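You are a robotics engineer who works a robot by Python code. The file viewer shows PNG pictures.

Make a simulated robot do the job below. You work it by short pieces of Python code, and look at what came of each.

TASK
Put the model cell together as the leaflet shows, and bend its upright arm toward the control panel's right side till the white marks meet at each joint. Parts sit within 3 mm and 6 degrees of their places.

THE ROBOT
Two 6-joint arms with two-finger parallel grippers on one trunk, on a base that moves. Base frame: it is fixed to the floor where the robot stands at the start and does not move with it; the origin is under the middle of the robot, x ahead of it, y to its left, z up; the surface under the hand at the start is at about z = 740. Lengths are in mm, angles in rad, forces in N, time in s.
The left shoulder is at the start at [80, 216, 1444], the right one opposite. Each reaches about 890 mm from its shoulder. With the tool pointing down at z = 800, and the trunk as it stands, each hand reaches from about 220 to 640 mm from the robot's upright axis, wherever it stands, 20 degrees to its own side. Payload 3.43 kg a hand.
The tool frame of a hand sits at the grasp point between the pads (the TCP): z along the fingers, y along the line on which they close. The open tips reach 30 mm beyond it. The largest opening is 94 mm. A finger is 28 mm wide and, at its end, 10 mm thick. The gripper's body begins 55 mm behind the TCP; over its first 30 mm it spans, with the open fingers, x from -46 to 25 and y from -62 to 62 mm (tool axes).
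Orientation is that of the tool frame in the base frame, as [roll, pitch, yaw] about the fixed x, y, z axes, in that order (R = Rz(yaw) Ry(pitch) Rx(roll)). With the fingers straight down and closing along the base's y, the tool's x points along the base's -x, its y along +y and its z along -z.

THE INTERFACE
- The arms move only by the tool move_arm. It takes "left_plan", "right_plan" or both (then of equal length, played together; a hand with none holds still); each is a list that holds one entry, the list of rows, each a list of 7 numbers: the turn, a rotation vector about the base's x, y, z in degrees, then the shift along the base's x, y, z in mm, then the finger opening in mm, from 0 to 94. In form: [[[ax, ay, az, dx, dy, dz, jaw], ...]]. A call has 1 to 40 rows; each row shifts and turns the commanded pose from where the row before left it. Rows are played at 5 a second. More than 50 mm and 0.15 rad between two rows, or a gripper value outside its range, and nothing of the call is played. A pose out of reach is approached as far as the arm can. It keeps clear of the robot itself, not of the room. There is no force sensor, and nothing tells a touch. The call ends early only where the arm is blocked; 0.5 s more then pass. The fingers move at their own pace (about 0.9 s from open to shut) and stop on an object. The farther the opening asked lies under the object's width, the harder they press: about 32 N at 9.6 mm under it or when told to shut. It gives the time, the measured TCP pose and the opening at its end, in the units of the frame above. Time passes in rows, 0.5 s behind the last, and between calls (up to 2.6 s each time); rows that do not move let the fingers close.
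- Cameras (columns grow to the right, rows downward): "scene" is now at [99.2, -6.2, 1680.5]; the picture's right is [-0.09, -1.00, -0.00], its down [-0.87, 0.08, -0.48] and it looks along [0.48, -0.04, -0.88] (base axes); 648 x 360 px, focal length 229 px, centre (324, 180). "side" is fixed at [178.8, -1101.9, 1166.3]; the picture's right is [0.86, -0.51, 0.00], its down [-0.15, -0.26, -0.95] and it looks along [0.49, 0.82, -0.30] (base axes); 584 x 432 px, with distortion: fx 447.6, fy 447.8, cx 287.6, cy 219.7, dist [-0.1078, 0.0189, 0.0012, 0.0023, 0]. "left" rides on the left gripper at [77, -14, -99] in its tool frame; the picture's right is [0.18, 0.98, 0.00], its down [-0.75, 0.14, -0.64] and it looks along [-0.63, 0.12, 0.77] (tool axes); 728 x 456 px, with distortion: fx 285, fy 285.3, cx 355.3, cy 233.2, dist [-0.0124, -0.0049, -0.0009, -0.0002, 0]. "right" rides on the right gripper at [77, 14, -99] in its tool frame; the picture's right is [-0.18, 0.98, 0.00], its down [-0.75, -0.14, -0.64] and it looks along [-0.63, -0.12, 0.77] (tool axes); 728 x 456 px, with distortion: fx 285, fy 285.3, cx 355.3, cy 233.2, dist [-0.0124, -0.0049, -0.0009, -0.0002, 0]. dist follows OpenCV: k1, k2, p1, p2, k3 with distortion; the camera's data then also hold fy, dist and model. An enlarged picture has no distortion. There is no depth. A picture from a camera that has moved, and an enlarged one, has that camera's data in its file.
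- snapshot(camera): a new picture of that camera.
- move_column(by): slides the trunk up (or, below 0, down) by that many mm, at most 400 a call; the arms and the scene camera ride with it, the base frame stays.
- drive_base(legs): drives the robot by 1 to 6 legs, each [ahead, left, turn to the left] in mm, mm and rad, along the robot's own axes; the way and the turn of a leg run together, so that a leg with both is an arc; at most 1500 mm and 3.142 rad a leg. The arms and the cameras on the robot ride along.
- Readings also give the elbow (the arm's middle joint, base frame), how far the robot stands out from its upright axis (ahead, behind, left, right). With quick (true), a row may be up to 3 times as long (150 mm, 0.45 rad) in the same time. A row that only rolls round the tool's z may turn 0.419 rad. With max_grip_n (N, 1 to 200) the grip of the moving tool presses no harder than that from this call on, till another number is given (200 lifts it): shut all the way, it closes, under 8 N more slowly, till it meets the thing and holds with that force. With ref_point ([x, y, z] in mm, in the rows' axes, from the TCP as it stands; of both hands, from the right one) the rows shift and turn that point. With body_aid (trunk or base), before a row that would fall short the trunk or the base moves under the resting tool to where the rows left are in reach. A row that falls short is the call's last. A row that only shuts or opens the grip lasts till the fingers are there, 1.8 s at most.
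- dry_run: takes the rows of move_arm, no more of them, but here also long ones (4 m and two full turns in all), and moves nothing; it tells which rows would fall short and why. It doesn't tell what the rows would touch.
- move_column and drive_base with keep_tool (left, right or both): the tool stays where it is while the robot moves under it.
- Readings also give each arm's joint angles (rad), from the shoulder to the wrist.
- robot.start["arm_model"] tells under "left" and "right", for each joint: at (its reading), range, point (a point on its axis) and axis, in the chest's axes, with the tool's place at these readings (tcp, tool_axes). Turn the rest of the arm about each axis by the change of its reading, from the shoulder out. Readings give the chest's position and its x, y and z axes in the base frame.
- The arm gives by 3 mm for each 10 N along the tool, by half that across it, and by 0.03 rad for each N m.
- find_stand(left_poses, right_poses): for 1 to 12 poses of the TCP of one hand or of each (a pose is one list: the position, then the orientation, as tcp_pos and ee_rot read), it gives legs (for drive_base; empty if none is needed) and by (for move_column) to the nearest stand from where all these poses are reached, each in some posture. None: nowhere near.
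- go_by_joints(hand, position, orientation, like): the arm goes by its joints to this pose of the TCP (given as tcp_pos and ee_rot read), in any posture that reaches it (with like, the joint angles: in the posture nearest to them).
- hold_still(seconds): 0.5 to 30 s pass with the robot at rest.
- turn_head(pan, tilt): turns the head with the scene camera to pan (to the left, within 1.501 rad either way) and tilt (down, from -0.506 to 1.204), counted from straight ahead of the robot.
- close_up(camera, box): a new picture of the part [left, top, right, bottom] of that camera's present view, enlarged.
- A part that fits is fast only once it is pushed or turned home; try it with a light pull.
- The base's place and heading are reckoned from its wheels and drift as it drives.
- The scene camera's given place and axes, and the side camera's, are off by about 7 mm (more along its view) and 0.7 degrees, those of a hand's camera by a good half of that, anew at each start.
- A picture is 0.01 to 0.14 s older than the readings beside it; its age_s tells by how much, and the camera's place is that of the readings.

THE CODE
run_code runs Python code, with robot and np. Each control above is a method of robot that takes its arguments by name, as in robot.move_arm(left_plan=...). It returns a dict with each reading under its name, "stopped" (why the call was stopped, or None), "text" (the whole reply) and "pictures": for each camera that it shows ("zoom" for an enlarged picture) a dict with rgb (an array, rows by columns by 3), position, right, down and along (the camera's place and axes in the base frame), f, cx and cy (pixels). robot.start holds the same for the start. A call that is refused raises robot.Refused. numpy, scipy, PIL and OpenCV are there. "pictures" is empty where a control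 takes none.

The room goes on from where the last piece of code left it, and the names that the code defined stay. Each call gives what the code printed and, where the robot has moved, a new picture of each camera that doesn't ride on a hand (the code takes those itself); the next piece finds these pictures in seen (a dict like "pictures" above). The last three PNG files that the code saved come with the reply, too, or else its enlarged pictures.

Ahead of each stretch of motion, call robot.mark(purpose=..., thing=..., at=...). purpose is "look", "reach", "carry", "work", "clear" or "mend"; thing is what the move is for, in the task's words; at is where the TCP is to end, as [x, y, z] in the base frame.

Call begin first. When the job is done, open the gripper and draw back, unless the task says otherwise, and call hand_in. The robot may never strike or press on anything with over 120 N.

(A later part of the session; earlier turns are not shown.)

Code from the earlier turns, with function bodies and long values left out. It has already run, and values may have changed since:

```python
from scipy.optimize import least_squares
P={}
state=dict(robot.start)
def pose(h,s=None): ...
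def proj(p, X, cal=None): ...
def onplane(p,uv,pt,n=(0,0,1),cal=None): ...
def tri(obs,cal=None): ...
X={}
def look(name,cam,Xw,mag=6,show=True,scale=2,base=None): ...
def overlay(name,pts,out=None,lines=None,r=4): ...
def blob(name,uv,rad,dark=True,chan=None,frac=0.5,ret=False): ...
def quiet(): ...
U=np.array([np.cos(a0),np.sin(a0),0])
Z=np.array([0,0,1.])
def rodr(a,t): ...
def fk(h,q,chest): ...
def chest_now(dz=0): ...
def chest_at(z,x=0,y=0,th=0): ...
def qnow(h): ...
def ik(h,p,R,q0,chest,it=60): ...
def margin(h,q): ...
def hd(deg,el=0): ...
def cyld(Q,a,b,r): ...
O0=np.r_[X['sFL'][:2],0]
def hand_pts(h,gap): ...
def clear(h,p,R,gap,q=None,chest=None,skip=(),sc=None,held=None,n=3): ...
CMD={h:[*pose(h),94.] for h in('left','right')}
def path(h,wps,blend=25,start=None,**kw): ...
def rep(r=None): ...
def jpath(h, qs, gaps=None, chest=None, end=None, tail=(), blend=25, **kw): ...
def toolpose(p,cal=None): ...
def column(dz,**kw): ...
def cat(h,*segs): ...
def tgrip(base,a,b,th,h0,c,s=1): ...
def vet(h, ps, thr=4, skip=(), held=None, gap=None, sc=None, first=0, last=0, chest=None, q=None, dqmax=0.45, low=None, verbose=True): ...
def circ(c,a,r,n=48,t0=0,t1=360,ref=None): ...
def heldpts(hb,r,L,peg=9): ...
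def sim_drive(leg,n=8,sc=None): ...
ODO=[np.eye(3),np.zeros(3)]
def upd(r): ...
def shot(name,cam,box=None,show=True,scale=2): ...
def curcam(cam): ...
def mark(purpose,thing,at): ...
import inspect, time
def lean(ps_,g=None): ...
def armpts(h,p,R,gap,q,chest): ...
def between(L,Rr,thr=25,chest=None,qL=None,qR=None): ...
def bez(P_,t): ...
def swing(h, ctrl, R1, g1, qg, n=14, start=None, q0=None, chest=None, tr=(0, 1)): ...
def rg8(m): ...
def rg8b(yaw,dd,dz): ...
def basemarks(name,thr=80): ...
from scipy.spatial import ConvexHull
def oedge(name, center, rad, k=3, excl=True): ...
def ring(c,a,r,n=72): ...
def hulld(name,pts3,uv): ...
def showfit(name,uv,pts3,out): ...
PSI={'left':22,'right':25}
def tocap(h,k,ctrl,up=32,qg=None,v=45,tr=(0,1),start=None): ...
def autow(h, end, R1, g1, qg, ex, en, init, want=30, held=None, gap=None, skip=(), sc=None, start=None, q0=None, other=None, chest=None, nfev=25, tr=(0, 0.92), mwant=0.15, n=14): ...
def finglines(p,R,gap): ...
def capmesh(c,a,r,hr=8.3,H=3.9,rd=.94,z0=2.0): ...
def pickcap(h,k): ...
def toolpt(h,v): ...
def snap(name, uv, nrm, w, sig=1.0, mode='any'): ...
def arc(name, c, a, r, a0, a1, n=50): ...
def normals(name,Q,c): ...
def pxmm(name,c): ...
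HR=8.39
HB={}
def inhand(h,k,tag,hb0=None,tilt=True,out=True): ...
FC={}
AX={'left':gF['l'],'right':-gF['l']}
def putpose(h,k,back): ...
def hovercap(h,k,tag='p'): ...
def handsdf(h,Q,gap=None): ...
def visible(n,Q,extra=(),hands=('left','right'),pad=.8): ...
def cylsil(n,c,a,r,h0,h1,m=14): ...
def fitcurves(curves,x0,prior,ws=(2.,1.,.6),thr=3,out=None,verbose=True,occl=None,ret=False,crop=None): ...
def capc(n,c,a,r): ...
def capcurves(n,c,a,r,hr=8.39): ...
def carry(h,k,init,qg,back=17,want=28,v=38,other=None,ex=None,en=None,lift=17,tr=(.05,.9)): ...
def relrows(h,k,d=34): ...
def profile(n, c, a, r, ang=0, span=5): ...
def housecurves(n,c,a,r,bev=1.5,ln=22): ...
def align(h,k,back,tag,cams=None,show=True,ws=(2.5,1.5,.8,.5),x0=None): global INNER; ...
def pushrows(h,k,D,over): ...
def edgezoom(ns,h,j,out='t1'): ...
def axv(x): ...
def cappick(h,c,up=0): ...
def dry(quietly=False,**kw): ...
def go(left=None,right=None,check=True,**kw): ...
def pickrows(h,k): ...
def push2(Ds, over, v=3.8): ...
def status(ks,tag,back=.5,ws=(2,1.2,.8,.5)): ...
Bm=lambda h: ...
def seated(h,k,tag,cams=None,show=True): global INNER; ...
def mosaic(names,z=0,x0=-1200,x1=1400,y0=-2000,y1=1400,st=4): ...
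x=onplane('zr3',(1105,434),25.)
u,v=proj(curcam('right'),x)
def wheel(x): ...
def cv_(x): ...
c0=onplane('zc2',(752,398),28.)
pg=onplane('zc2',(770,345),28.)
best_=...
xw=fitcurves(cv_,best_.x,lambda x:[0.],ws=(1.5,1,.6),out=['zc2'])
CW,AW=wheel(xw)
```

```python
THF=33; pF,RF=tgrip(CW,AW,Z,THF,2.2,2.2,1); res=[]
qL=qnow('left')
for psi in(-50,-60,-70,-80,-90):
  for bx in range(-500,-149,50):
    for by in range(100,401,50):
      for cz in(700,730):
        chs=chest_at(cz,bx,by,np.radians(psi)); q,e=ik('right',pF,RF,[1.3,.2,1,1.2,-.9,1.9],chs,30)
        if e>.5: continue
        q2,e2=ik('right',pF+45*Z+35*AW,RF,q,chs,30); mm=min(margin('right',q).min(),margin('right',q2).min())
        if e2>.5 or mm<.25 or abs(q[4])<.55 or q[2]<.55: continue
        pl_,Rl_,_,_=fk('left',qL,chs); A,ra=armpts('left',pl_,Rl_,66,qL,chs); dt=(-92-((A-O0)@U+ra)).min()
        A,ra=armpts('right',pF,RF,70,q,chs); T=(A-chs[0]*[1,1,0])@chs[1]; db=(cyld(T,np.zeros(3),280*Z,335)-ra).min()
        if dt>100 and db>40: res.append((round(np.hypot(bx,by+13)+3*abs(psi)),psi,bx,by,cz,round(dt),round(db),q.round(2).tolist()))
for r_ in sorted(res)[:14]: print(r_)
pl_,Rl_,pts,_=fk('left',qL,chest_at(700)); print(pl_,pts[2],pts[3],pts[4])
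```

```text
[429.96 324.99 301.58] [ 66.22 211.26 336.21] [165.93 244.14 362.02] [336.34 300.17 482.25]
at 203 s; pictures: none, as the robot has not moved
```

```python
res=[]
for psi in(-45,-60,-75,-90):
  for bx in range(-550,-149,50):
    for by in range(50,451,50):
      for cz in(675,700):
        chs=chest_at(cz,bx,by,np.radians(psi)); q,e=ik('right',pF,RF,[1.3,.2,1,1.2,-.9,1.9],chs,30)
        if e>.5: continue
        q2,e2=ik('right',pF+45*Z+35*AW,RF,q,chs,30); mm=min(margin('right',q).min(),margin('right',q2).min())
        pl_,Rl_,_,_=fk('left',qL,chs); A,ra=armpts('left',pl_,Rl_,66,qL,chs); dt=(-92-((A-O0)@U+ra)).min()
        A,ra=armpts('right',pF,RF,70,q,chs); T=(A-chs[0]*[1,1,0])@chs[1]; db=(cyld(T,np.zeros(3),280*Z,310)-ra).min()
        if e2<.5 and mm>.15 and dt>80 and abs(q[4])>.4: res.append((round(np.hypot(bx,by+13)+3*abs(psi)),psi,bx,by,cz,round(dt),round(db),round(mm,2),q.round(2).tolist()))
for r_ in sorted(res,key=lambda r:-r[6])[:24]: print(r_)
```

```text
(641, -90, -200, 300, 675, 149, 44, np.float64(0.53), [0.6, 0.4, 0.56, 1.46, -0.48, 1.36])
(531, -90, -150, 200, 700, 125, 38, np.float64(0.59), [0.87, 0.3, 0.63, 1.41, -0.68, 1.24])
(573, -90, -150, 250, 675, 113, 37, np.float64(0.6), [0.77, 0.37, 0.63, 1.36, -0.62, 1.37])
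(600, -90, -200, 250, 700, 161, 35, np.float64(0.59), [0.68, 0.31, 0.62, 1.5, -0.53, 1.26])
(492, -90, -150, 150, 700, 137, 1, np.float64(0.79), [0.98, 0.17, 0.82, 1.3, -0.79, 1.3])
(671, -90, -250, 300, 675, 197, 0, np.float64(0.74), [0.5, 0.28, 0.77, 1.31, -0.4, 1.58])
(531, -90, -150, 200, 675, 125, -7, np.float64(0.83), [0.87, 0.22, 0.86, 1.24, -0.72, 1.46])
(633, -90, -250, 250, 700, 209, -9, np.float64(0.78), [0.57, 0.18, 0.81, 1.42, -0.45, 1.42])
(600, -90, -200, 250, 675, 161, -10, np.float64(0.82), [0.68, 0.22, 0.86, 1.26, -0.56, 1.54])
(562, -90, -200, 200, 700, 173, -11, np.float64(0.82), [0.77, 0.15, 0.85, 1.35, -0.62, 1.38])
(659, -75, -300, 300, 700, 127, -17, np.float64(0.85), [0.78, 0.13, 0.88, 1.39, -0.41, 1.48])
(588, -75, -250, 250, 700, 91, -25, np.float64(0.8), [0.99, 0.09, 0.93, 1.33, -0.59, 1.43])
(458, -90, -150, 100, 700, 149, -25, np.float64(0.66), [1.11, 0.09, 0.94, 1.23, -0.9, 1.3])
(492, -90, -150, 150, 675, 137, -31, np.float64(0.8), [0.98, 0.11, 1.0, 1.19, -0.82, 1.46])
(633, -90, -250, 250, 675, 209, -39, np.float64(0.96), [0.57, 0.12, 1.0, 1.19, -0.48, 1.68])
(562, -90, -200, 200, 675, 173, -41, np.float64(1.0), [0.77, 0.09, 1.03, 1.2, -0.65, 1.57])
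(528, -90, -200, 150, 700, 185, -42, np.float64(0.89), [0.88, 0.04, 1.0, 1.28, -0.72, 1.39])
(433, -90, -150, 50, 700, 161, -43, np.float64(0.5), [1.25, 0.03, 1.02, 1.18, -1.02, 1.26])
(659, -75, -300, 300, 675, 127, -45, np.float64(1.0), [0.78, 0.07, 1.05, 1.15, -0.44, 1.74])
(598, -90, -250, 200, 700, 222, -46, np.float64(0.96), [0.65, 0.04, 0.99, 1.32, -0.53, 1.48])
(650, -60, -350, 300, 700, 84, -49, np.float64(0.71), [1.09, -0.0, 1.05, 1.32, -0.46, 1.54])
(588, -75, -250, 250, 675, 91, -49, np.float64(0.8), [0.99, 0.04, 1.1, 1.18, -0.62, 1.61])
(458, -90, -150, 100, 675, 149, -49, np.float64(0.66), [1.11, 0.03, 1.1, 1.15, -0.94, 1.42])
(624, -75, -300, 250, 700, 140, -51, np.float64(0.93), [0.86, -0.0, 1.05, 1.32, -0.49, 1.52])
at 203 s; pictures: none, as the robot has not moved
```

```python
bc=np.array([0.7,-14,0])
for n,pts_,z in(('zr2',[(350,368),(500,366),(590,392),(635,430),(651,490),(635,555),(335,595),(275,520),(257,450),(280,400)],255.),('zr2',[(600,361),(650,380),(666,430)],90.),('zr3',[(603,555),(630,505),(700,479),(770,495),(845,538)],255.)):
    print(n,[tuple((onplane(n,uv,z)-bc)[:2].round().astype(int).tolist()) for uv in pts_])
tri_=np.array([[95,165],[95,-165],[-190,0.]])
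def based(T):
    # rounded triangle, 115 mm corner radius, 275 high, with low wheel guards
    from scipy.spatial import Delaunay
    ds=[]
    for a,b in zip(tri_,np.roll(tri_,1,0)):
        t=np.clip((T[:,:2]-a)@(b-a)/((b-a)@(b-a)),0,1); ds.append(np.linalg.norm(T[:,:2]-a-t[:,None]*(b-a),axis=1))
    dh=np.min(ds,0)*np.where(Delaunay(tri_).find_simplex(T[:,:2])>=0,-1,1)
    f=lambda r,z:np.linalg.norm(np.maximum(np.c_[dh-r,T[:,2]-z],0),axis=1)+np.minimum(np.maximum(dh-r,T[:,2]-z),0)
    return np.minimum(f(110,280),f(150,130))
def basegap(h,q,chs,g_=70):
    p,R,_,_=fk(h,q,chs); A,ra=armpts(h,p,R,g_,q,chs); T=(A-chs[0]*[1,1,0])@chs[1]; return round((based(T)-ra).min()),round((A[:,2]-ra).min())
for bx,by,cz in((-170,200,700),(-170,190,712),(-190,215,705),(-200,230,700)):
    chs=chest_at(cz,bx,by,-np.pi/2); q,e=ik('right',pF,RF,[.8,.3,.7,1.4,-.7,1.3],chs); q2,e2=ik('right',pF+35*Z+25*AW,RF,q,chs); q3,e3=ik('right',pF+50*Z,RF,q,chs)
    print(bx,by,cz,q.round(2),basegap('right',q,chs),q2.round(2),basegap('right',q2,chs),basegap('right',q3,chs))
for ql in(qL,[.32,.3,2.3,0,-1.8,0],[.32,.45,2.3,0,-1.9,0],[.7,.3,2.2,0,-1.8,0]):
    chs=chest_at(700,-180,205,-np.pi/2); p,R,_,_=fk('left',np.array(ql),chs); A,ra=armpts('left',p,R,66,np.array(ql),chs); print(np.round(ql,2),basegap('left',np.array(ql),chs),'table',round((-92-((A-O0)@U+ra)).min()),p.round())
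```

```text
zr2 [(240, 111), (244, -90), (208, -207), (154, -265), (61, -284), (-50, -255), (-127, 228), (9, 283), (122, 274), (196, 219)]
zr2 [(212, -192), (181, -272), (94, -296)]
zr3 [(231, -143), (189, -238), (88, -289), (-17, -269), (-142, -200)]
-170 200 700 [ 0.83  0.24  0.74  1.37 -0.66  1.31] (23, 7) [ 0.88  0.09  1.07  1.15 -0.76  1.56] (-13, 42) (-5, 57)
-170 190 712 [ 0.85  0.25  0.65  1.44 -0.67  1.2 ] (36, 7) [ 0.91  0.09  1.02  1.2  -0.76  1.49] (-6, 42) (3, 57)
-190 215 705 [ 0.76  0.24  0.71  1.43 -0.6   1.29] (26, 7) [ 0.81  0.08  1.06  1.17 -0.7   1.58] (-14, 42) (-4, 57)
-200 230 700 [ 0.71  0.24  0.73  1.42 -0.57  1.33] (22, 7) [ 0.76  0.08  1.08  1.15 -0.66  1.63] (-17, 42) (-7, 57)
[ 0.32 -0.14  2.3   0.03 -1.67 -0.06] (-9, 268) table 153 [ 145. -225.  302.]
[ 0.32  0.3   2.3   0.   -1.8   0.  ] (30, 300) table 139 [ 188. -335.  475.]
[ 0.32  0.45  2.3   0.   -1.9   0.  ] (77, 325) table 138 [ 193. -350.  534.]
[ 0.7  0.3  2.2  0.  -1.8  0. ] (39, 300) table -34 [ 354. -253.  440.]
at 203 s; pictures: none, as the robot has not moved
```

```python
from matplotlib.path import Path as MPath
```

```text
Traceback (most recent call last):
  File "code173", line 1, in <module>
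    from matplotlib.path import Path as MPath
ModuleNotFoundError: No module named 'matplotlib'
at 203 s; pictures: none, as the robot has not moved
```

```python
half=np.array([(245,90),(210,207),(154,265),(80,290),(-20,275),(-140,215),(-260,110),(-335,0)],float); poly=np.vstack([half,half[::-1]*[1,-1]]); eqb=ConvexHull(poly).equations
def based(T):
    dh=(T[:,:2]@eqb[:,:2].T+eqb[:,2]).max(1); f=lambda r,z:np.linalg.norm(np.maximum(np.c_[dh-r,T[:,2]-z],0),axis=1)+np.minimum(np.maximum(dh-r,T[:,2]-z),0)
    return np.minimum(f(0,270),f(25,130))
for bx,by,cz in((-160,215,695),(-170,230,690),(-175,245,685),(-180,260,680),(-190,250,688)):
    chs=chest_at(cz,bx,by,-np.pi/2); q,e=ik('right',pF,RF,[.8,.3,.7,1.4,-.7,1.3],chs); ql=np.array([.25,.42,2.3,0,-1.85,0]); p,R,_,_=fk('left',ql,chs); A,ra=armpts('left',p,R,66,ql,chs)
    print(bx,by,cz,e.round(1),q.round(2),basegap('right',q,chs),basegap('left',ql,chs),'table',round((-92-((A-O0)@U+ra)).min()))
BF=(-180,245,686); chF=chest_at(BF[2],BF[0],BF[1],-np.pi/2); qRF,e=ik('right',pF,RF,[.8,.3,.7,1.4,-.7,1.3],chF); qLF=np.array([.25,.42,2.3,0,-1.85,0]); print(qRF.round(2),basegap('right',qRF,chF))
c0,R0_=chest_now()
print('right hand at present trunk height',fk('right',qRF,chest_now())[0].round(),clear('right',*fk('right',qRF,chest_now())[:2],72,qRF,chest_now(),n=2))
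psL=jpath('left',[qLF],[60],v=42); vet('left',psL,thr=30); print(psL[-1][0])
```

```text
-160 215 695 0.0 [ 0.82  0.29  0.67  1.39 -0.65  1.29] (41, 7) (65, 314) table 147
-170 230 690 0.0 [ 0.77  0.29  0.69  1.38 -0.62  1.34] (34, 7) (61, 309) table 153
-175 245 685 0.0 [ 0.74  0.3   0.69  1.37 -0.59  1.37] (33, 7) (57, 304) table 155
-180 260 680 0.0 [ 0.7   0.32  0.68  1.37 -0.56  1.4 ] (35, 7) (53, 299) table 156
-190 250 688 0.0 [ 0.7   0.29  0.7   1.39 -0.56  1.38] (31, 7) (59, 307) table 168
[ 0.73  0.29  0.7   1.37 -0.58  1.38] (30, 7)
right hand at present trunk height [ 535. -493.  649.] [(-34.0, 'flange', 'table'), (-19.2, 'body', 'table')]
left 9 rows; ik err 0.0 margin 0.16 min|j6| 1.68 max dq 0.08 q end [ 0.25  0.42  2.3   0.   -1.85 -0.  ] [(112.4, 0, ('fing', 'E2')), (125.4, 0, ('fing', 'ctray')), (128.8, 0, ('fing', 'E1')), (131.9, 0, ('fing', 'W2'))]
[ 565.02  324.39 1127.21]
at 203 s; pictures: none, as the robot has not moved
```

```python
BF=(-160,215,695); chF=chest_at(BF[2],BF[0],BF[1],-np.pi/2); qRF,e=ik('right',pF,RF,[.8,.3,.7,1.4,-.7,1.3],chF)
mark('mend','fallen large orange cap',pF); go(left=psL)
def legto(x,y,th):
    c0,R0_=chest_now(); h0=np.arctan2(R0_[1,0],R0_[0,0]); t=th-h0; d=rodr(Z,-h0-t/2)@np.array([x-c0[0],y-c0[1],0])/np.sinc(t/2/np.pi); return [float(d[0]),float(d[1]),float(t)]
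leg=legto(BF[0],BF[1],-np.pi/2); print(leg); sim_drive(leg,n=7); quiet()
```

```text
left [ 565.1  321.9 1127.3] err [ 0.08 -2.49  0.09] [-0.05  0.29 -0.06] gap 60.7 q [ 0.24  0.42  2.31 -0.01 -1.86  0.  ]
right [ 103.2 -648.1  864.5] err [-0.06  0.97 -0.22] [-0.11  0.03 -0.13] gap 71.3 q [ 1.5   0.12  1.95  0.   -1.85  2.95]
chest [-2.9, -12.5, 1300.3] t 205.3 stopped None
[-301.99002046991336, 54.43794364667272, -1.5654076040329714]
0.0 [  -2.9  -12.5 1300.3] [(173.7, 'upper', 'W2'), (295.9, 'upper', 'table')]
0.17 [ -51.4     3.26 1300.31] [(176.9, 'upper', 'W2'), (402.1, 'upper', 'table')]
0.33 [ -94.2    31.   1300.31] [(137.8, 'fing', 'mel'), (502.5, 'upper', 'table')]
0.5 [-128.39   68.84 1300.31] [(131.2, 'fing', 'mel'), (586.1, 'upper', 'table')]
0.67 [-151.66  114.22 1300.32] [(151.1, 'fing', 'mel'), (645.4, 'upper', 'table')]
0.83 [-162.44  164.06 1300.32] [(213.4, 'upper', 'msh'), (675.5, 'upper', 'table')]
1.0 [-160.    215.   1300.33] [(260.0, 'upper', 'msh'), (673.9, 'upper', 'table')]
at 205 s; pictures: scene, side, q.png
```

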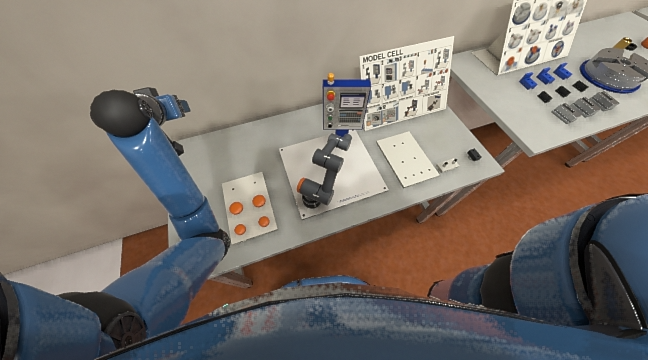

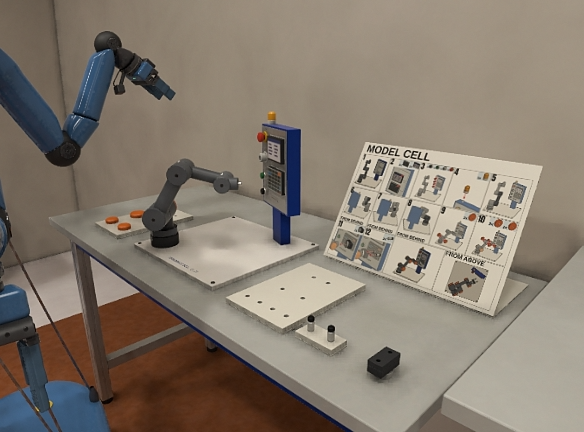

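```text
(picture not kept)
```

```python
def drive(legs):
    r=upd(robot.drive_base(legs=legs)); print(r['stopped'],[k for k in r if 'bump' in k or 'stop' in k],r['robot x, y, heading'])
    for h in CMD: t,R=pose(h); CMD[h]=[t,R,CMD[h][2]]
    rep(); return r
drive([leg])
c0,R0_=chest_now(); chF=(np.r_[c0[:2],695.],R0_); qRF,e=ik('right',pF,RF,qRF,chF); print(e,qRF.round(2),basegap('right',qRF,chF))
psR=jpath('right',[qRF],[80],v=45); vet('right',psR,thr=50); go(right=psR)
shot('zr4','right',None,False); overlay('zr4',{'cap':CW},'zr4')
```

```text
None ['stopped'] [-156.0, 217.2, -1.586]
left [ 172.  -352.9 1127.2] err [0. 0. 0.] [0. 0. 0.] gap 60.7 q [ 0.24  0.42  2.31 -0.01 -1.86  0.  ]
right [-793.6  117.2  863.8] err [0. 0. 0.] [0. 0. 0.] gap 71.3 q [ 1.5   0.12  1.95  0.   -1.85  2.95]
chest [-157.8, 216.6, 1299.9] t 209.7 stopped None
0.0006117721996758974 [ 0.8   0.31  0.63  1.41 -0.64  1.27] (46, 7)
right 16 rows; ik err 0.0 margin 0.07 min|j6| 0.64 max dq 0.18 q end [ 0.8   0.31  0.63  1.41 -0.64  1.27] [(670.4, 0, ('upper', 'table')), (680.4, 0, ('elbow', 'table')), (742.4, 0, ('upper', 'ctray')), (752.4, 0, ('elbow', 'ctray'))]
left [ 172.  -352.4 1127.5] err [0.  0.5 0.3] [0. 0. 0.] gap 60.7 q [ 0.24  0.42  2.31 -0.01 -1.86  0.  ]
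right [-659.3 -295.   640.7] err [-1.85  0.66  0.75] [-0.24  0.09 -0.15] gap 79.4 q [ 0.8   0.31  0.64  1.41 -0.65  1.27]
chest [-158.1, 217.1, 1299.9] t 214.5 stopped None
at 214 s; pictures: scene, side, zr4.png
```

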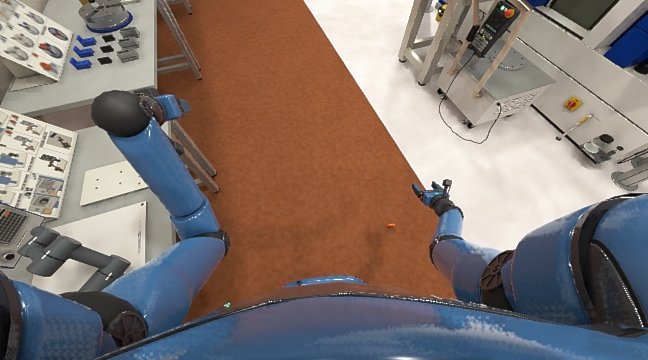

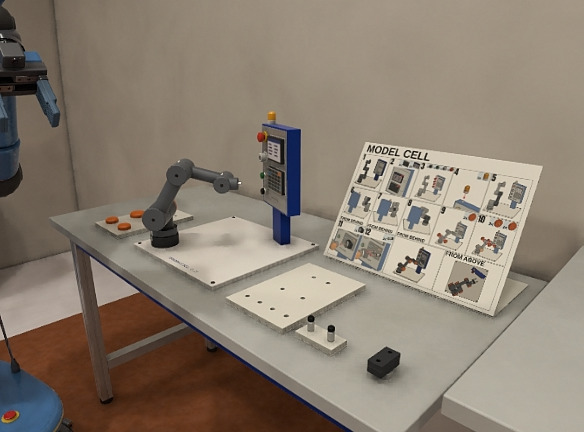

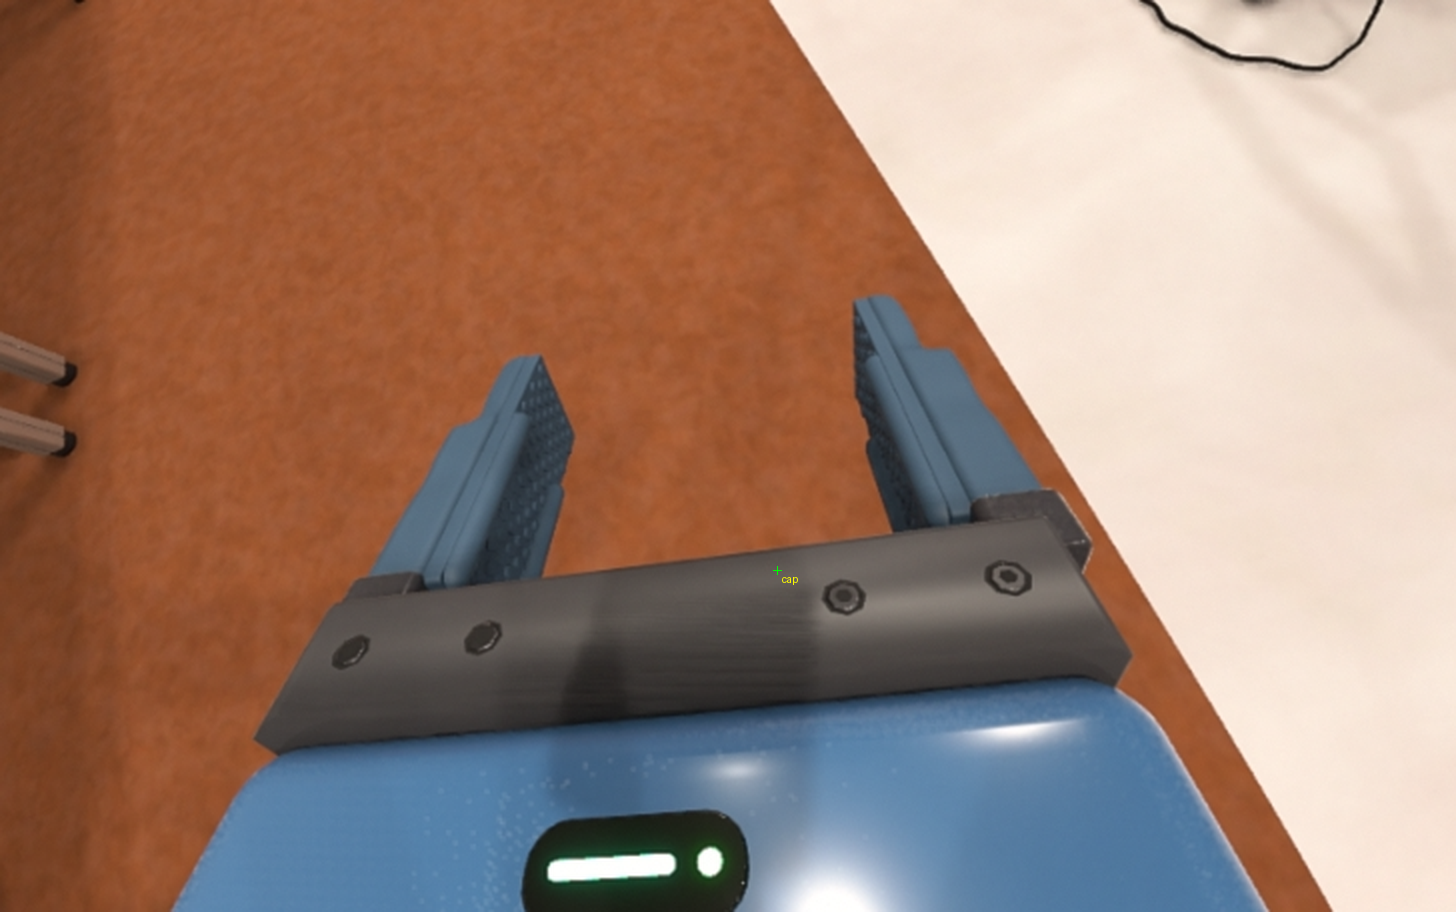

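```python
c0,R0_=chest_now(); ql=qnow('left'); p,R,_,_=fk('left',ql,(c0,R0_)); A,ra=armpts('left',p,R,60,ql,(c0,R0_)); print('left arm to table edge',(-92-((A-O0)@U+ra)).min(),state['stands out'],basegap('left',ql,(np.r_[c0[:2],690],R0_)))
look('zc3','scene',CW,6,False); print('head camera offset', onplane('zc3',blob('zc3',proj(P['zc3'],CW+5*AW),60,dark=False,chan=lambda a:a[...,0]-a[...,2]),30.)-CW-5*AW)
assert (-92-((A-O0)@U+ra)).min()>110
column(-380); column(-160)
shot('zr4','right',None,False); overlay('zr4',{'cap':CW},'zr4',[circ(CW,AW,28),circ(CW+HR*AW,AW,28)])
```

```text
left arm to table edge 147.61195539636367 [605.0, 398.0, 384.0, 549.0] (61, 310)
head camera offset [-11.42   2.74   2.  ]
left [ 171.3 -353.6  747.1] err [-0.7 -0.7 -0.5] [0. 0. 0.] gap 60.7 q [ 0.24  0.42  2.31 -0.01 -1.86  0.  ]
right [-659.9 -295.4  261.3] err [-2.45  0.26  0.95] [-0.07 -0.02 -0.05] gap 79.4 q [ 0.8   0.31  0.63  1.41 -0.65  1.27]
chest [-156.4, 218.1, 920.3] t 219.5 stopped None
left [ 171.1 -351.8  588.1] err [-0.9  1.1  0.8] [0. 0. 0.] gap 60.7 q [ 0.24  0.42  2.31 -0.01 -1.87  0.  ]
right [-658.4 -294.9  100.6] err [-0.95  0.76  0.55] [-0.07 -0.02 -0.05] gap 79.4 q [ 0.8   0.31  0.64  1.41 -0.65  1.28]
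chest [-157.1, 217.4, 760.0] t 222.0 stopped None
at 222 s; pictures: scene, side, zr4.png
```

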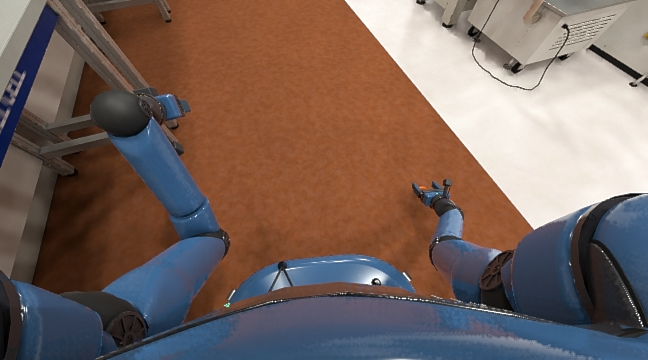

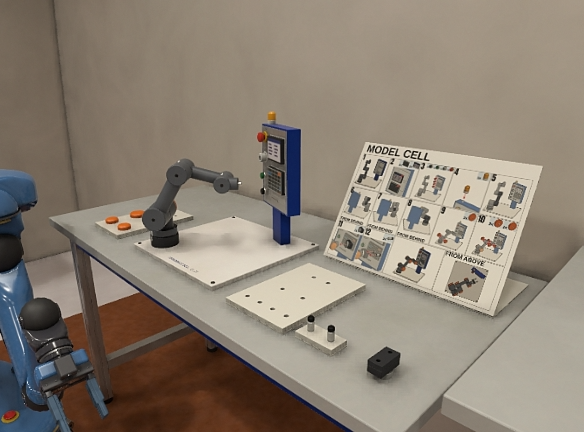

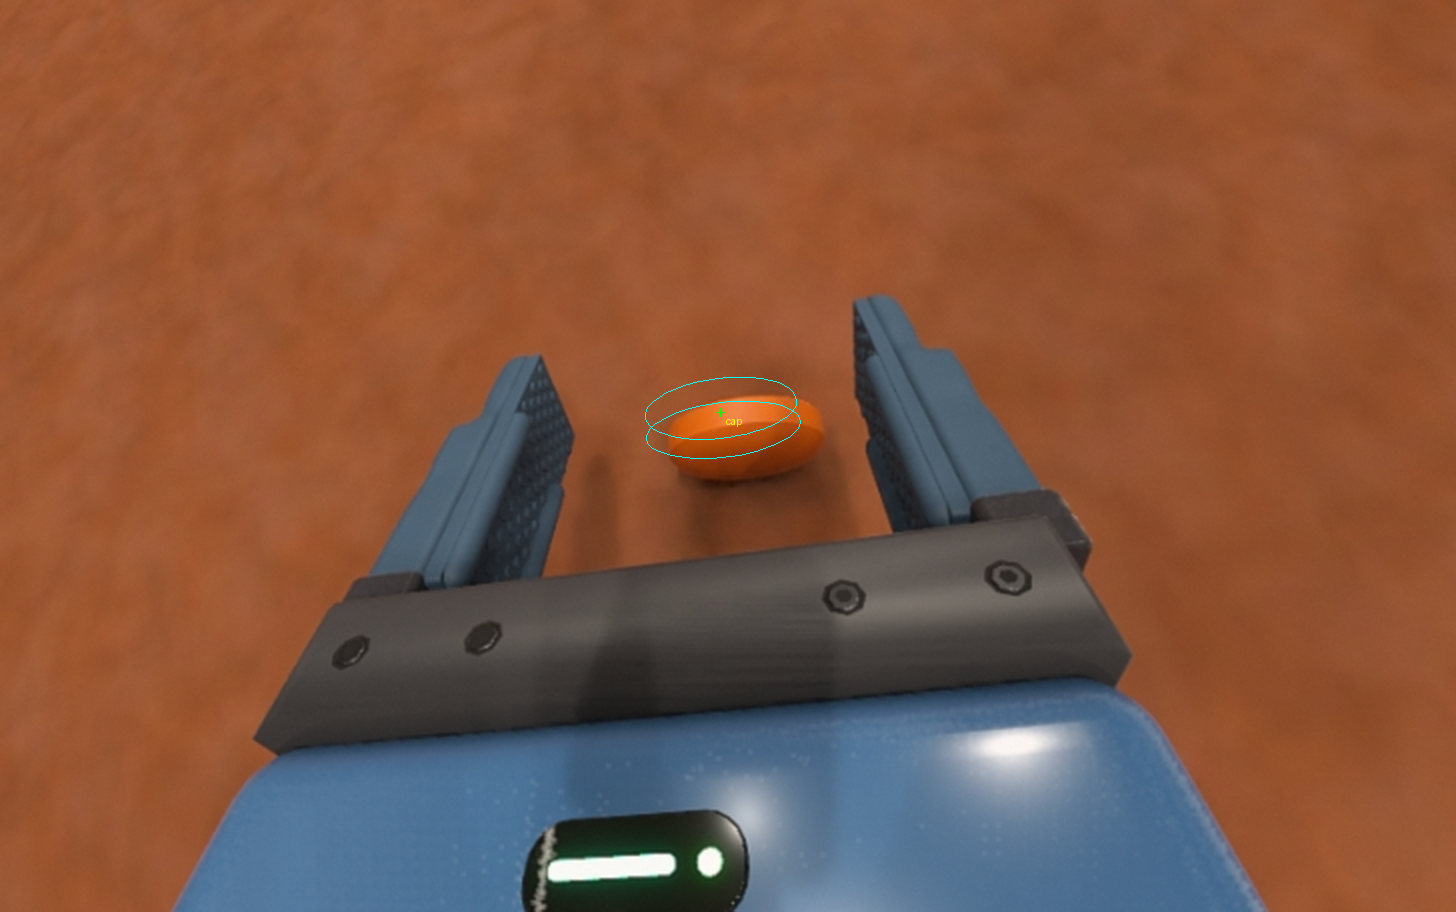

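```python
c1=onplane('zr4',(745,430),28.); print(c1)
look('zw','right',c1,5,False)
def cvw(n,x):
    c=np.array([x[0],x[1],x[2]]); a=hd(x[3]); return [(n,arc(n,c,a,27.95,-82,82),c+20*a,'any',1),(n,arc(n,c+HR*a,a,27.95,-82,82),c+(HR+20)*a,'any',1)]+[(n,Q,c+4*a,'any',1) for Q in cylsil(n,c,a,27.95,1,7.4,6)]
uv=oedge('zw',c1,0) if False else None
def cost0(x):
    n='zw'; D=0
    for n_,Q,c,mode,wt in cvw(n,x):
        uv,nr=normals(n,Q,c); e,st=snap(n,uv,nr,6,sig=2.); D+=np.minimum(st,12).sum()
    return D
cands=[(cost0([c1[0]+dx,c1[1]+dy,28,yw]),dx,dy,yw) for dx in np.arange(-3,3.1,1) for dy in np.arange(-5,5.1,.7) for yw in(85,87,89,91,93)]; b=max(cands); print(b)
xw=fitcurves(lambda x:cvw('zw',x),[c1[0]+b[1],c1[1]+b[2],28,b[3]],lambda x:[(x[2]-28)*.05],ws=(1.5,1,.6),out=['zw'],thr=2)
```

```text
[-666.18 -321.88   28.  ]
(np.float32(540.287), np.float64(0.0), np.float64(-0.7999999999999989), 87)
fit [-665.92 -322.6    27.2    87.7 ] n [50, 50, 6, 6] med res 0.061
at 222 s; pictures: f_zw.png
```

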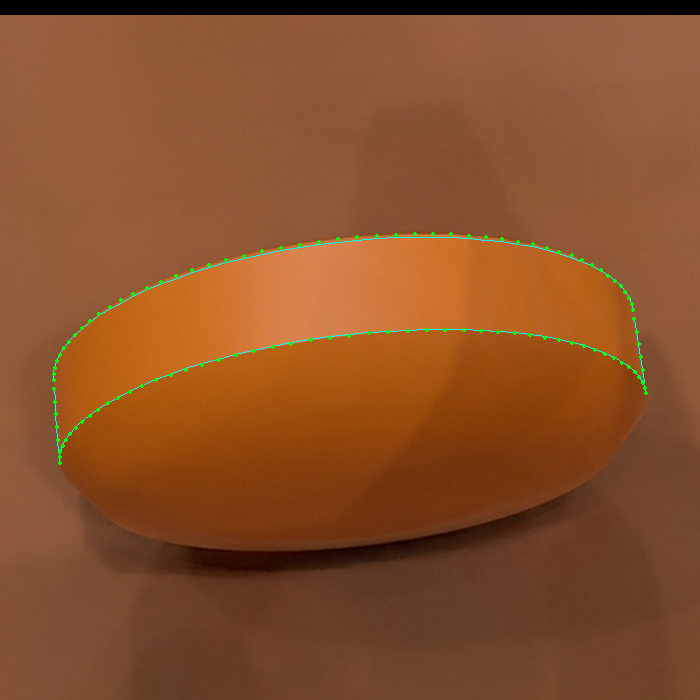

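```python
CW=np.array(xw[:3]); AW=hd(xw[3]); pF,RF=tgrip(CW,AW,Z,THF,2.2,2.2,1)
t,R=toolpose(P['zw']); CMD['right'][0]=t; dz=t[2]-pF[2]; print(dz)
psR=path('right',[(pF+dz*Z,RF,76)],v=8); vet('right',psR,thr=30); go(right=psR)
column(-(dz-7))
look('zw','right',CW+4*AW,3.3,False)
xw=fitcurves(lambda x:cvw('zw',x),[*CW,xw[3]],lambda x:[(x[2]-27.5)*.05],ws=(3,2,1,.6),out=['zw'],thr=2)
t,R=toolpose(P['zw']); print('to go',tgrip(np.array(xw[:3]),hd(xw[3]),Z,THF,2.2,2.2,1)[0]-t, basegap('right',qnow('right'),chest_now()))
```

```text
66.43163896843653
right 2 rows; ik err 0.0 margin 0.61 min|j6| 0.65 max dq 0.01 q end [ 0.82  0.31  0.65  1.4  -0.65  1.28] [(563.5, 0, ('upper', 'table')), (640.3, 0, ('upper', 'ctray')), (664.0, 0, ('upper', 'W2')), (677.2, 0, ('upper', 'W1'))]
left [ 171.1 -351.8  587.6] err [-0.9  1.1  0.3] [0. 0. 0.] gap 60.7 q [ 0.24  0.42  2.31 -0.01 -1.86  0.  ]
right [-664.8 -288.4  100.4] err [-0.27 -0.59 -0.28] [-0.12 -0.01  0.16] gap 76.2 q [ 0.82  0.31  0.64  1.4  -0.66  1.27]
chest [-157.1, 217.4, 759.9] t 222.9 stopped None
left [ 171.7 -352.7  529. ] err [-0.3  0.2  0.1] [0. 0. 0.] gap 60.7 q [ 0.24  0.42  2.31 -0.01 -1.87  0.  ]
right [-664.4 -288.8   40.6] err [ 0.13 -0.99 -1.68] [-0.12  0.05  0.06] gap 76.2 q [ 0.82  0.31  0.65  1.4  -0.66  1.28]
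chest [-156.2, 217.2, 701.5] t 224.2 stopped None
fit [-666.96 -323.36   28.01   87.77] n [50, 50, 6, 6] med res 0.038
to go [-0.03 -0.32 -6.93] (49, 15)
at 224 s; pictures: scene, side, f_zw.png
```

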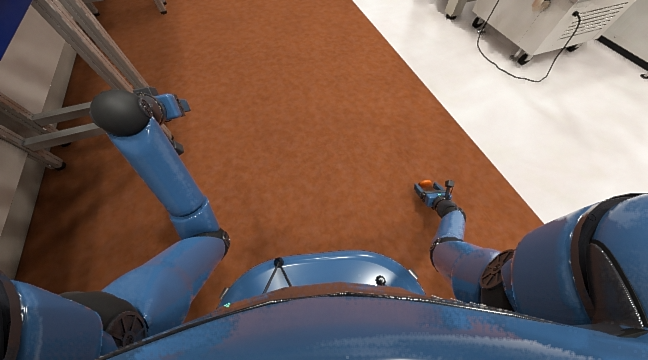

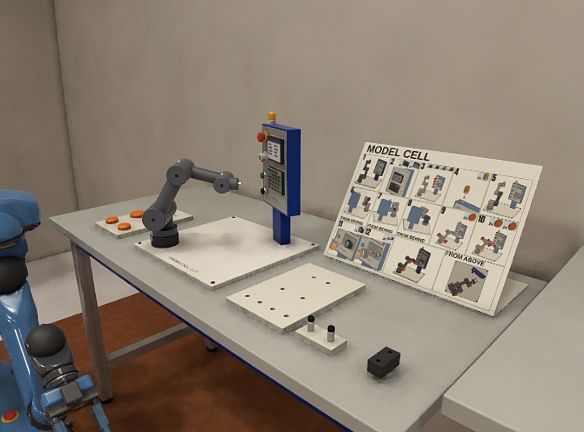

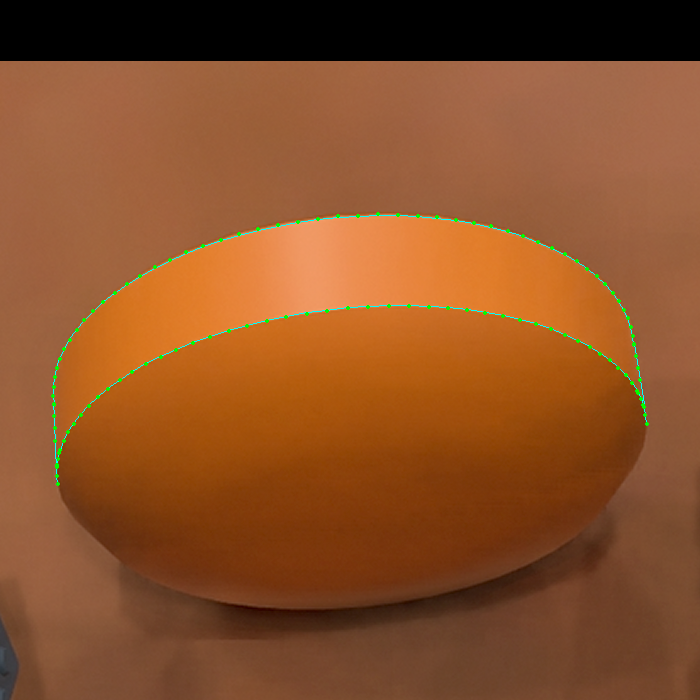

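```python
CW=np.array(xw[:3]); AW=hd(xw[3]); pF,RF=tgrip(CW,AW,Z,THF,2.1,2.5,1); CMD['right'][0]=t
psR=cat('right',([(pF,RF,66)],dict(v=5,v1=2,acc=3)),66,45); vet('right',psR,thr=30); go(right=psR)
HB['right']=inhand('right','S1','w',(RF.T@(CW-pF),RF.T@AW)); print('nominal',RF.T@(CW-pF),RF.T@AW)
```

```text
right 4 rows; ik err 0.0 margin 0.5 min|j6| 0.65 max dq 0.06 q end [ 0.82  0.35  0.54  1.47 -0.65  1.18] [(562.4, 0, ('upper', 'table')), (640.5, 0, ('upper', 'ctray')), (664.9, 0, ('upper', 'W2')), (678.0, 0, ('upper', 'W1'))]
left [ 171.7 -352.8  528.5] err [-0.3  0.1 -0.4] [0. 0. 0.] gap 60.7 q [ 0.24  0.42  2.31 -0.01 -1.87  0.  ]
right [-663.6 -288.5   34.9] err [ 2.01  0.16 -0.45] [-0.12  0.05 -0.01] gap 54.2 q [ 0.82  0.34  0.56  1.47 -0.65  1.19]
chest [-156.2, 217.2, 701.4] t 225.9 stopped None
fit [1.69 0.07 0.75 0.22 0.14] n [50, 49] med res 0.031
rw_S1 in tool [14.44  0.07 33.88] [-0.55 -0.   -0.84]
nominal [12.75  0.   33.12] [-0.54 -0.   -0.84]
at 226 s; pictures: scene, side, f_rw_S1.png
```

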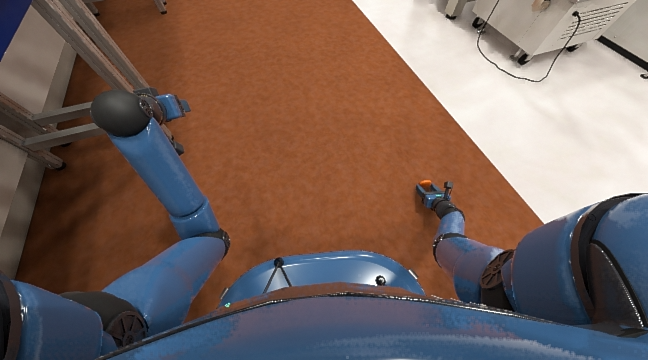

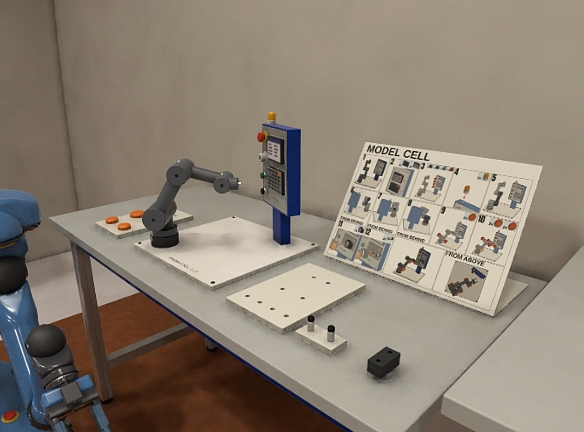

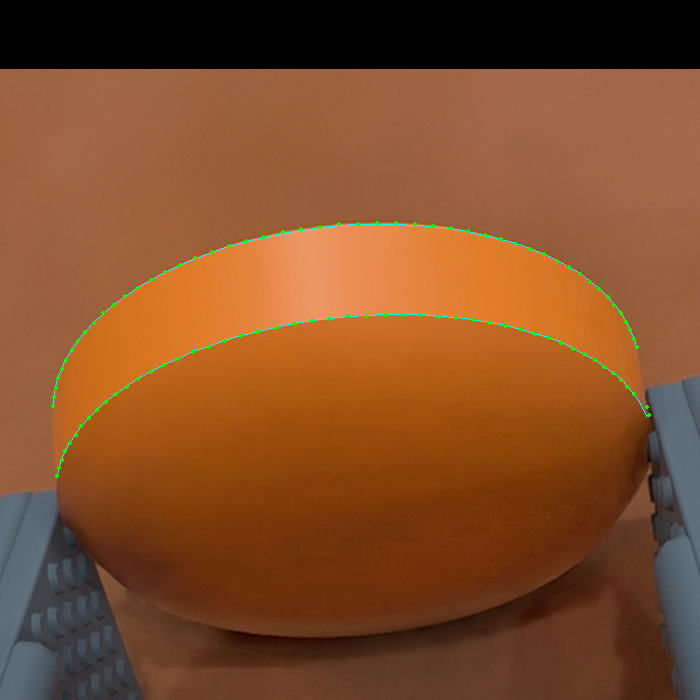

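```python
mark('mend','large orange cap',putpose('right','S1',0)[0])
column(300); hb=inhand('right','S1','w2',HB['right'],out=False)
assert np.linalg.norm(hb[0]-HB['right'][0])<1
column(1300.3-state['chest position'][2]); hb=inhand('right','S1','w3',HB['right'],out=True)
```

```text
left [ 171.6 -352.6  826.8] err [-0.4  0.3 -1. ] [-0.02  0.07 -0.2 ] gap 60.7 q [ 0.24  0.42  2.31 -0.01 -1.86  0.  ]
right [-664.1 -287.   333.5] err [ 1.51  1.66 -0.75] [-0.12  0.15  0.02] gap 54.2 q [ 0.82  0.35  0.55  1.47 -0.65  1.18]
chest [-157.4, 217.0, 1000.3] t 230.2 stopped None
fit [0.01 0.   0.01 0.03 0.02] n [50, 48] med res 0.032
rw2_S1 in tool [14.45  0.08 33.89] [-0.55 -0.   -0.84]
left [ 172.7 -352.6 1127.6] err [0.7 0.3 0.3] [-0.02  0.07 -0.2 ] gap 60.7 q [ 0.24  0.42  2.31 -0.01 -1.86  0.  ]
right [-664.3 -289.   633.5] err [ 1.31 -0.34 -0.25] [-0.12  0.09  0.  ] gap 54.2 q [ 0.82  0.33  0.58  1.46 -0.65  1.21]
chest [-157.2, 216.9, 1299.8] t 234.4 stopped None
fit [ 0.03  0.02 -0.08 -0.02  0.02] n [50, 49] med res 0.031
rw3_S1 in tool [14.47  0.09 33.8 ] [-0.55 -0.   -0.84]
at 234 s; pictures: scene, side, f_rw3_S1.png
```

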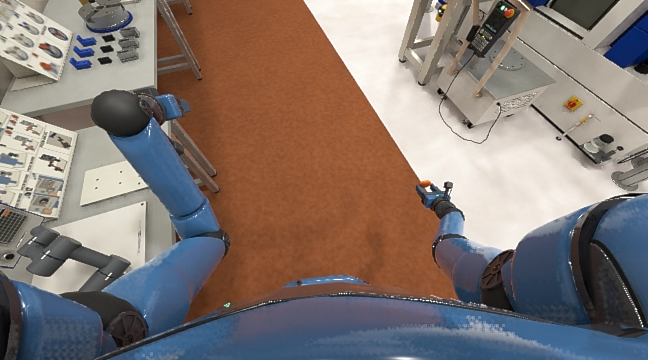

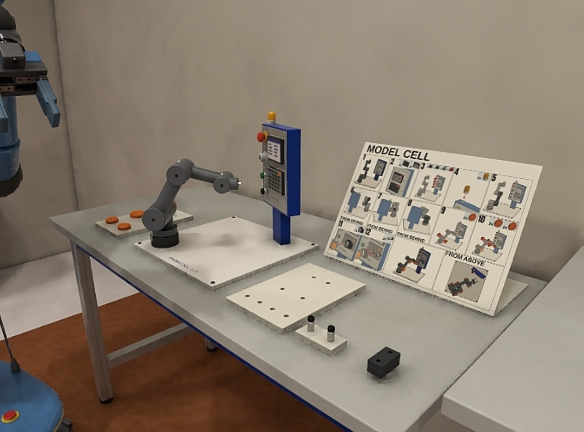

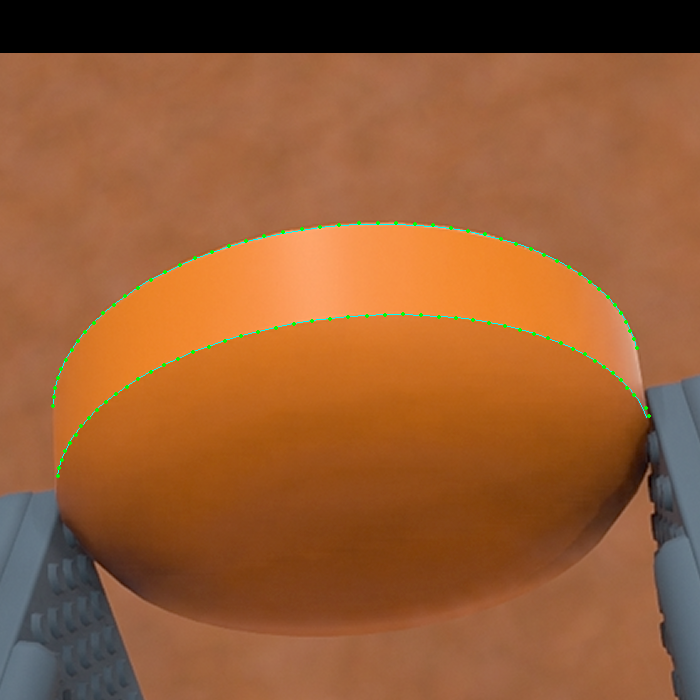

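```python
HB['right']=hb; PSI['right']=45; ch0=chest_at(1300,-2,-12,0)
p1,R1=putpose('right','S1',15); qput,e=ik('right',p1,R1,[-.15,-.53,2.08,.83,-.57,1.34],ch0); qc,e2=ik('right',np.array([415,-215,885.]),R1,qput,ch0); print(qput.round(2),e,qc.round(2),e2)
psR=jpath('right',[qc],[45],v=36); vet('right',psR,thr=40,gap=56); between(None,psR)
go(right=psR)
leg=legto(-2,-12,0); print(leg); sim_drive(leg,n=7); quiet()
```

```text
[-0.06 -0.57  2.09  0.92 -0.62  1.22] 0.007703492352675312 [ 0.47 -0.43  2.14  1.06 -1.17  1.05] 0.00043658026163484465
right 14 rows; ik err 0.0 margin 0.42 min|j6| 0.67 max dq 0.14 q end [ 0.47 -0.43  2.14  1.06 -1.17  1.05] [(525.4, 13, ('upper', 'table')), (535.4, 13, ('elbow', 'table')), (602.2, 13, ('fore', 'table')), (604.9, 13, ('upper', 'ctray'))]
between arms 297 at row 13
right hand would fall short: row 12, 13, 14 (row 12: the arm would meet the robot's body; short by 32.0 mm and 0.087 rad; the last pose is in reach with the trunk moved by -150.0 mm; with body_aid the robot looks for a place from which the rows are in reach)
Traceback (most recent call last):
  File "code182", line 4, in <module>
    go(right=psR)
    ~~^^^^^^^^^^^
  File "code148", line 11, in go
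    if check and max(len(p) for p in pl_.values())<=40: assert dry(True,**pl_),'dry run'
                                                               ~~~^^^^^^^^^^^^
AssertionError: dry run
at 234 s; pictures: scene, side
```

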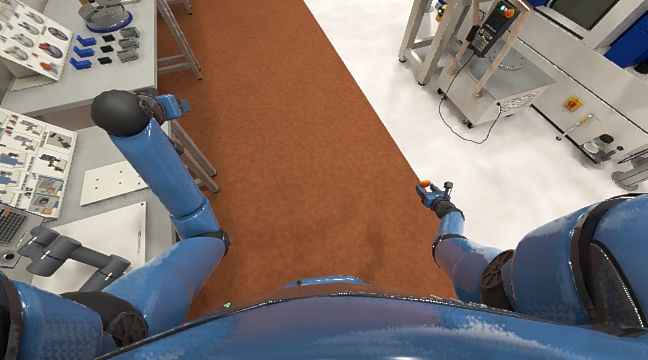

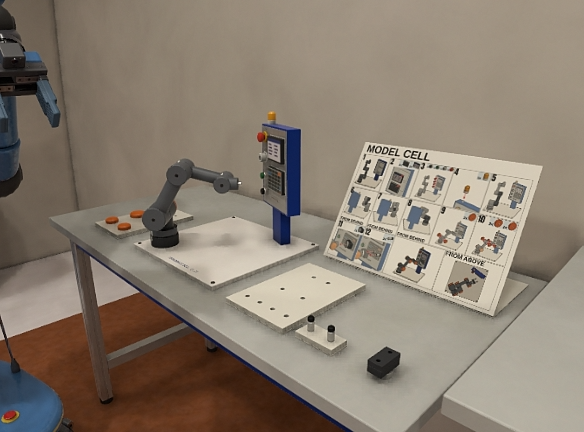

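```python
for tp in([460,-235,870.],[475,-260,870.],[490,-280,870.]):
    qc,e2=ik('right',np.array(tp),R1,qput,ch0); psR=jpath('right',[qc],[45],v=36)
    print(tp,qc.round(2),clear('right',np.array(tp),R1,56,qc,ch0,held=heldpts(HB['right'],28,14),n=2))
    if dry(right=psR): break
else: raise RuntimeError
vet('right',psR,thr=40,gap=56); between(None,psR)
go(right=psR)
leg=legto(-2,-12,0); print(leg); sim_drive(leg,n=7); quiet()
```

```text
[460, -235, 870.0] [ 0.46 -0.29  2.    1.06 -1.16  1.05] [(73.2, 'fing', 'plate'), (83.2, 'fing', 'table')]
every row is in reach
right 14 rows; ik err 0.0 margin 0.57 min|j6| 0.66 max dq 0.12 q end [ 0.46 -0.29  2.    1.06 -1.16  1.05] [(552.4, 13, ('upper', 'table')), (562.4, 13, ('elbow', 'table')), (627.1, 13, ('upper', 'ctray')), (629.6, 13, ('fore', 'table'))]
between arms 300 at row 13
left [ 173.2 -352.1 1128.2] err [1.2 0.8 0.9] [-0.01  0.04  0.01] gap 60.7 q [ 0.24  0.43  2.31 -0.01 -1.87  0.  ]
right [-385.9 -241.3  868.3] err [ 1.15  0.32 -1.38] [-0.15  0.11  0.04] gap 54.2 q [ 0.46 -0.29  2.    1.06 -1.16  1.04]
chest [-157.2, 217.0, 1299.8] t 237.7 stopped None
[302.7846208646971, -55.842791304234936, 1.5855855440070952]
0.0 [-157.2  217.  1299.8] [(260.4, 'upper', 'msh'), (552.1, 'upper', 'table')]
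0.17 [-160.53  165.94 1299.79] [(212.6, 'upper', 'msh'), (568.3, 'upper', 'table')]
0.33 [-150.4   115.79 1299.78] [(153.5, 'fing', 'mel'), (483.4, 'fing', 'table')]
0.5 [-127.52   70.02 1299.77] [(132.2, 'fing', 'mel'), (346.3, 'fing', 'table')]
0.67 [ -93.49   31.82 1299.76] [(138.9, 'fing', 'mel'), (208.3, 'fing', 'table')]
0.83 [ -50.66    3.83 1299.75] [(176.2, 'upper', 'W2'), (93.5, 'fing', 'table')]
1.0 [  -2.    -12.   1299.75] [(173.6, 'upper', 'W2'), (73.7, 'fing', 'plate')]
at 238 s; pictures: scene, side, q.png
```

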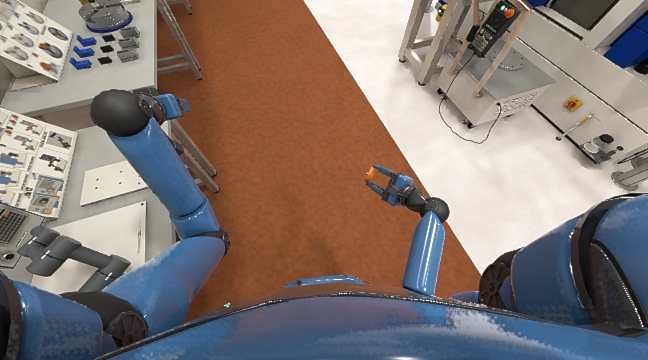

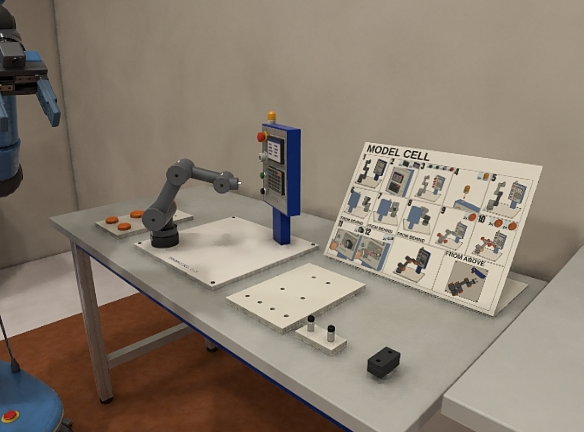

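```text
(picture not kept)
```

```python
drive([leg])
shot('zs','scene',None,False); overlay('zs',{k:X[k] for k in('sFL','sFR','sBL','sBR','t1','t2','t3','t4')},'zs')
```

```text
None ['stopped'] [0.3, -6.6, 0.034]
left [ 554.5  344.7 1129.7] err [0. 0. 0.] [0. 0. 0.] gap 60.7 q [ 0.24  0.42  2.31 -0.01 -1.87  0.  ]
right [ 470.3 -218.5  868.4] err [0. 0. 0.] [0. 0. 0.] gap 54.2 q [ 0.46 -0.29  2.    1.06 -1.16  1.04]
chest [1.3, -12.0, 1299.7] t 242.0 stopped None
at 242 s; pictures: scene, side, zs.png
```

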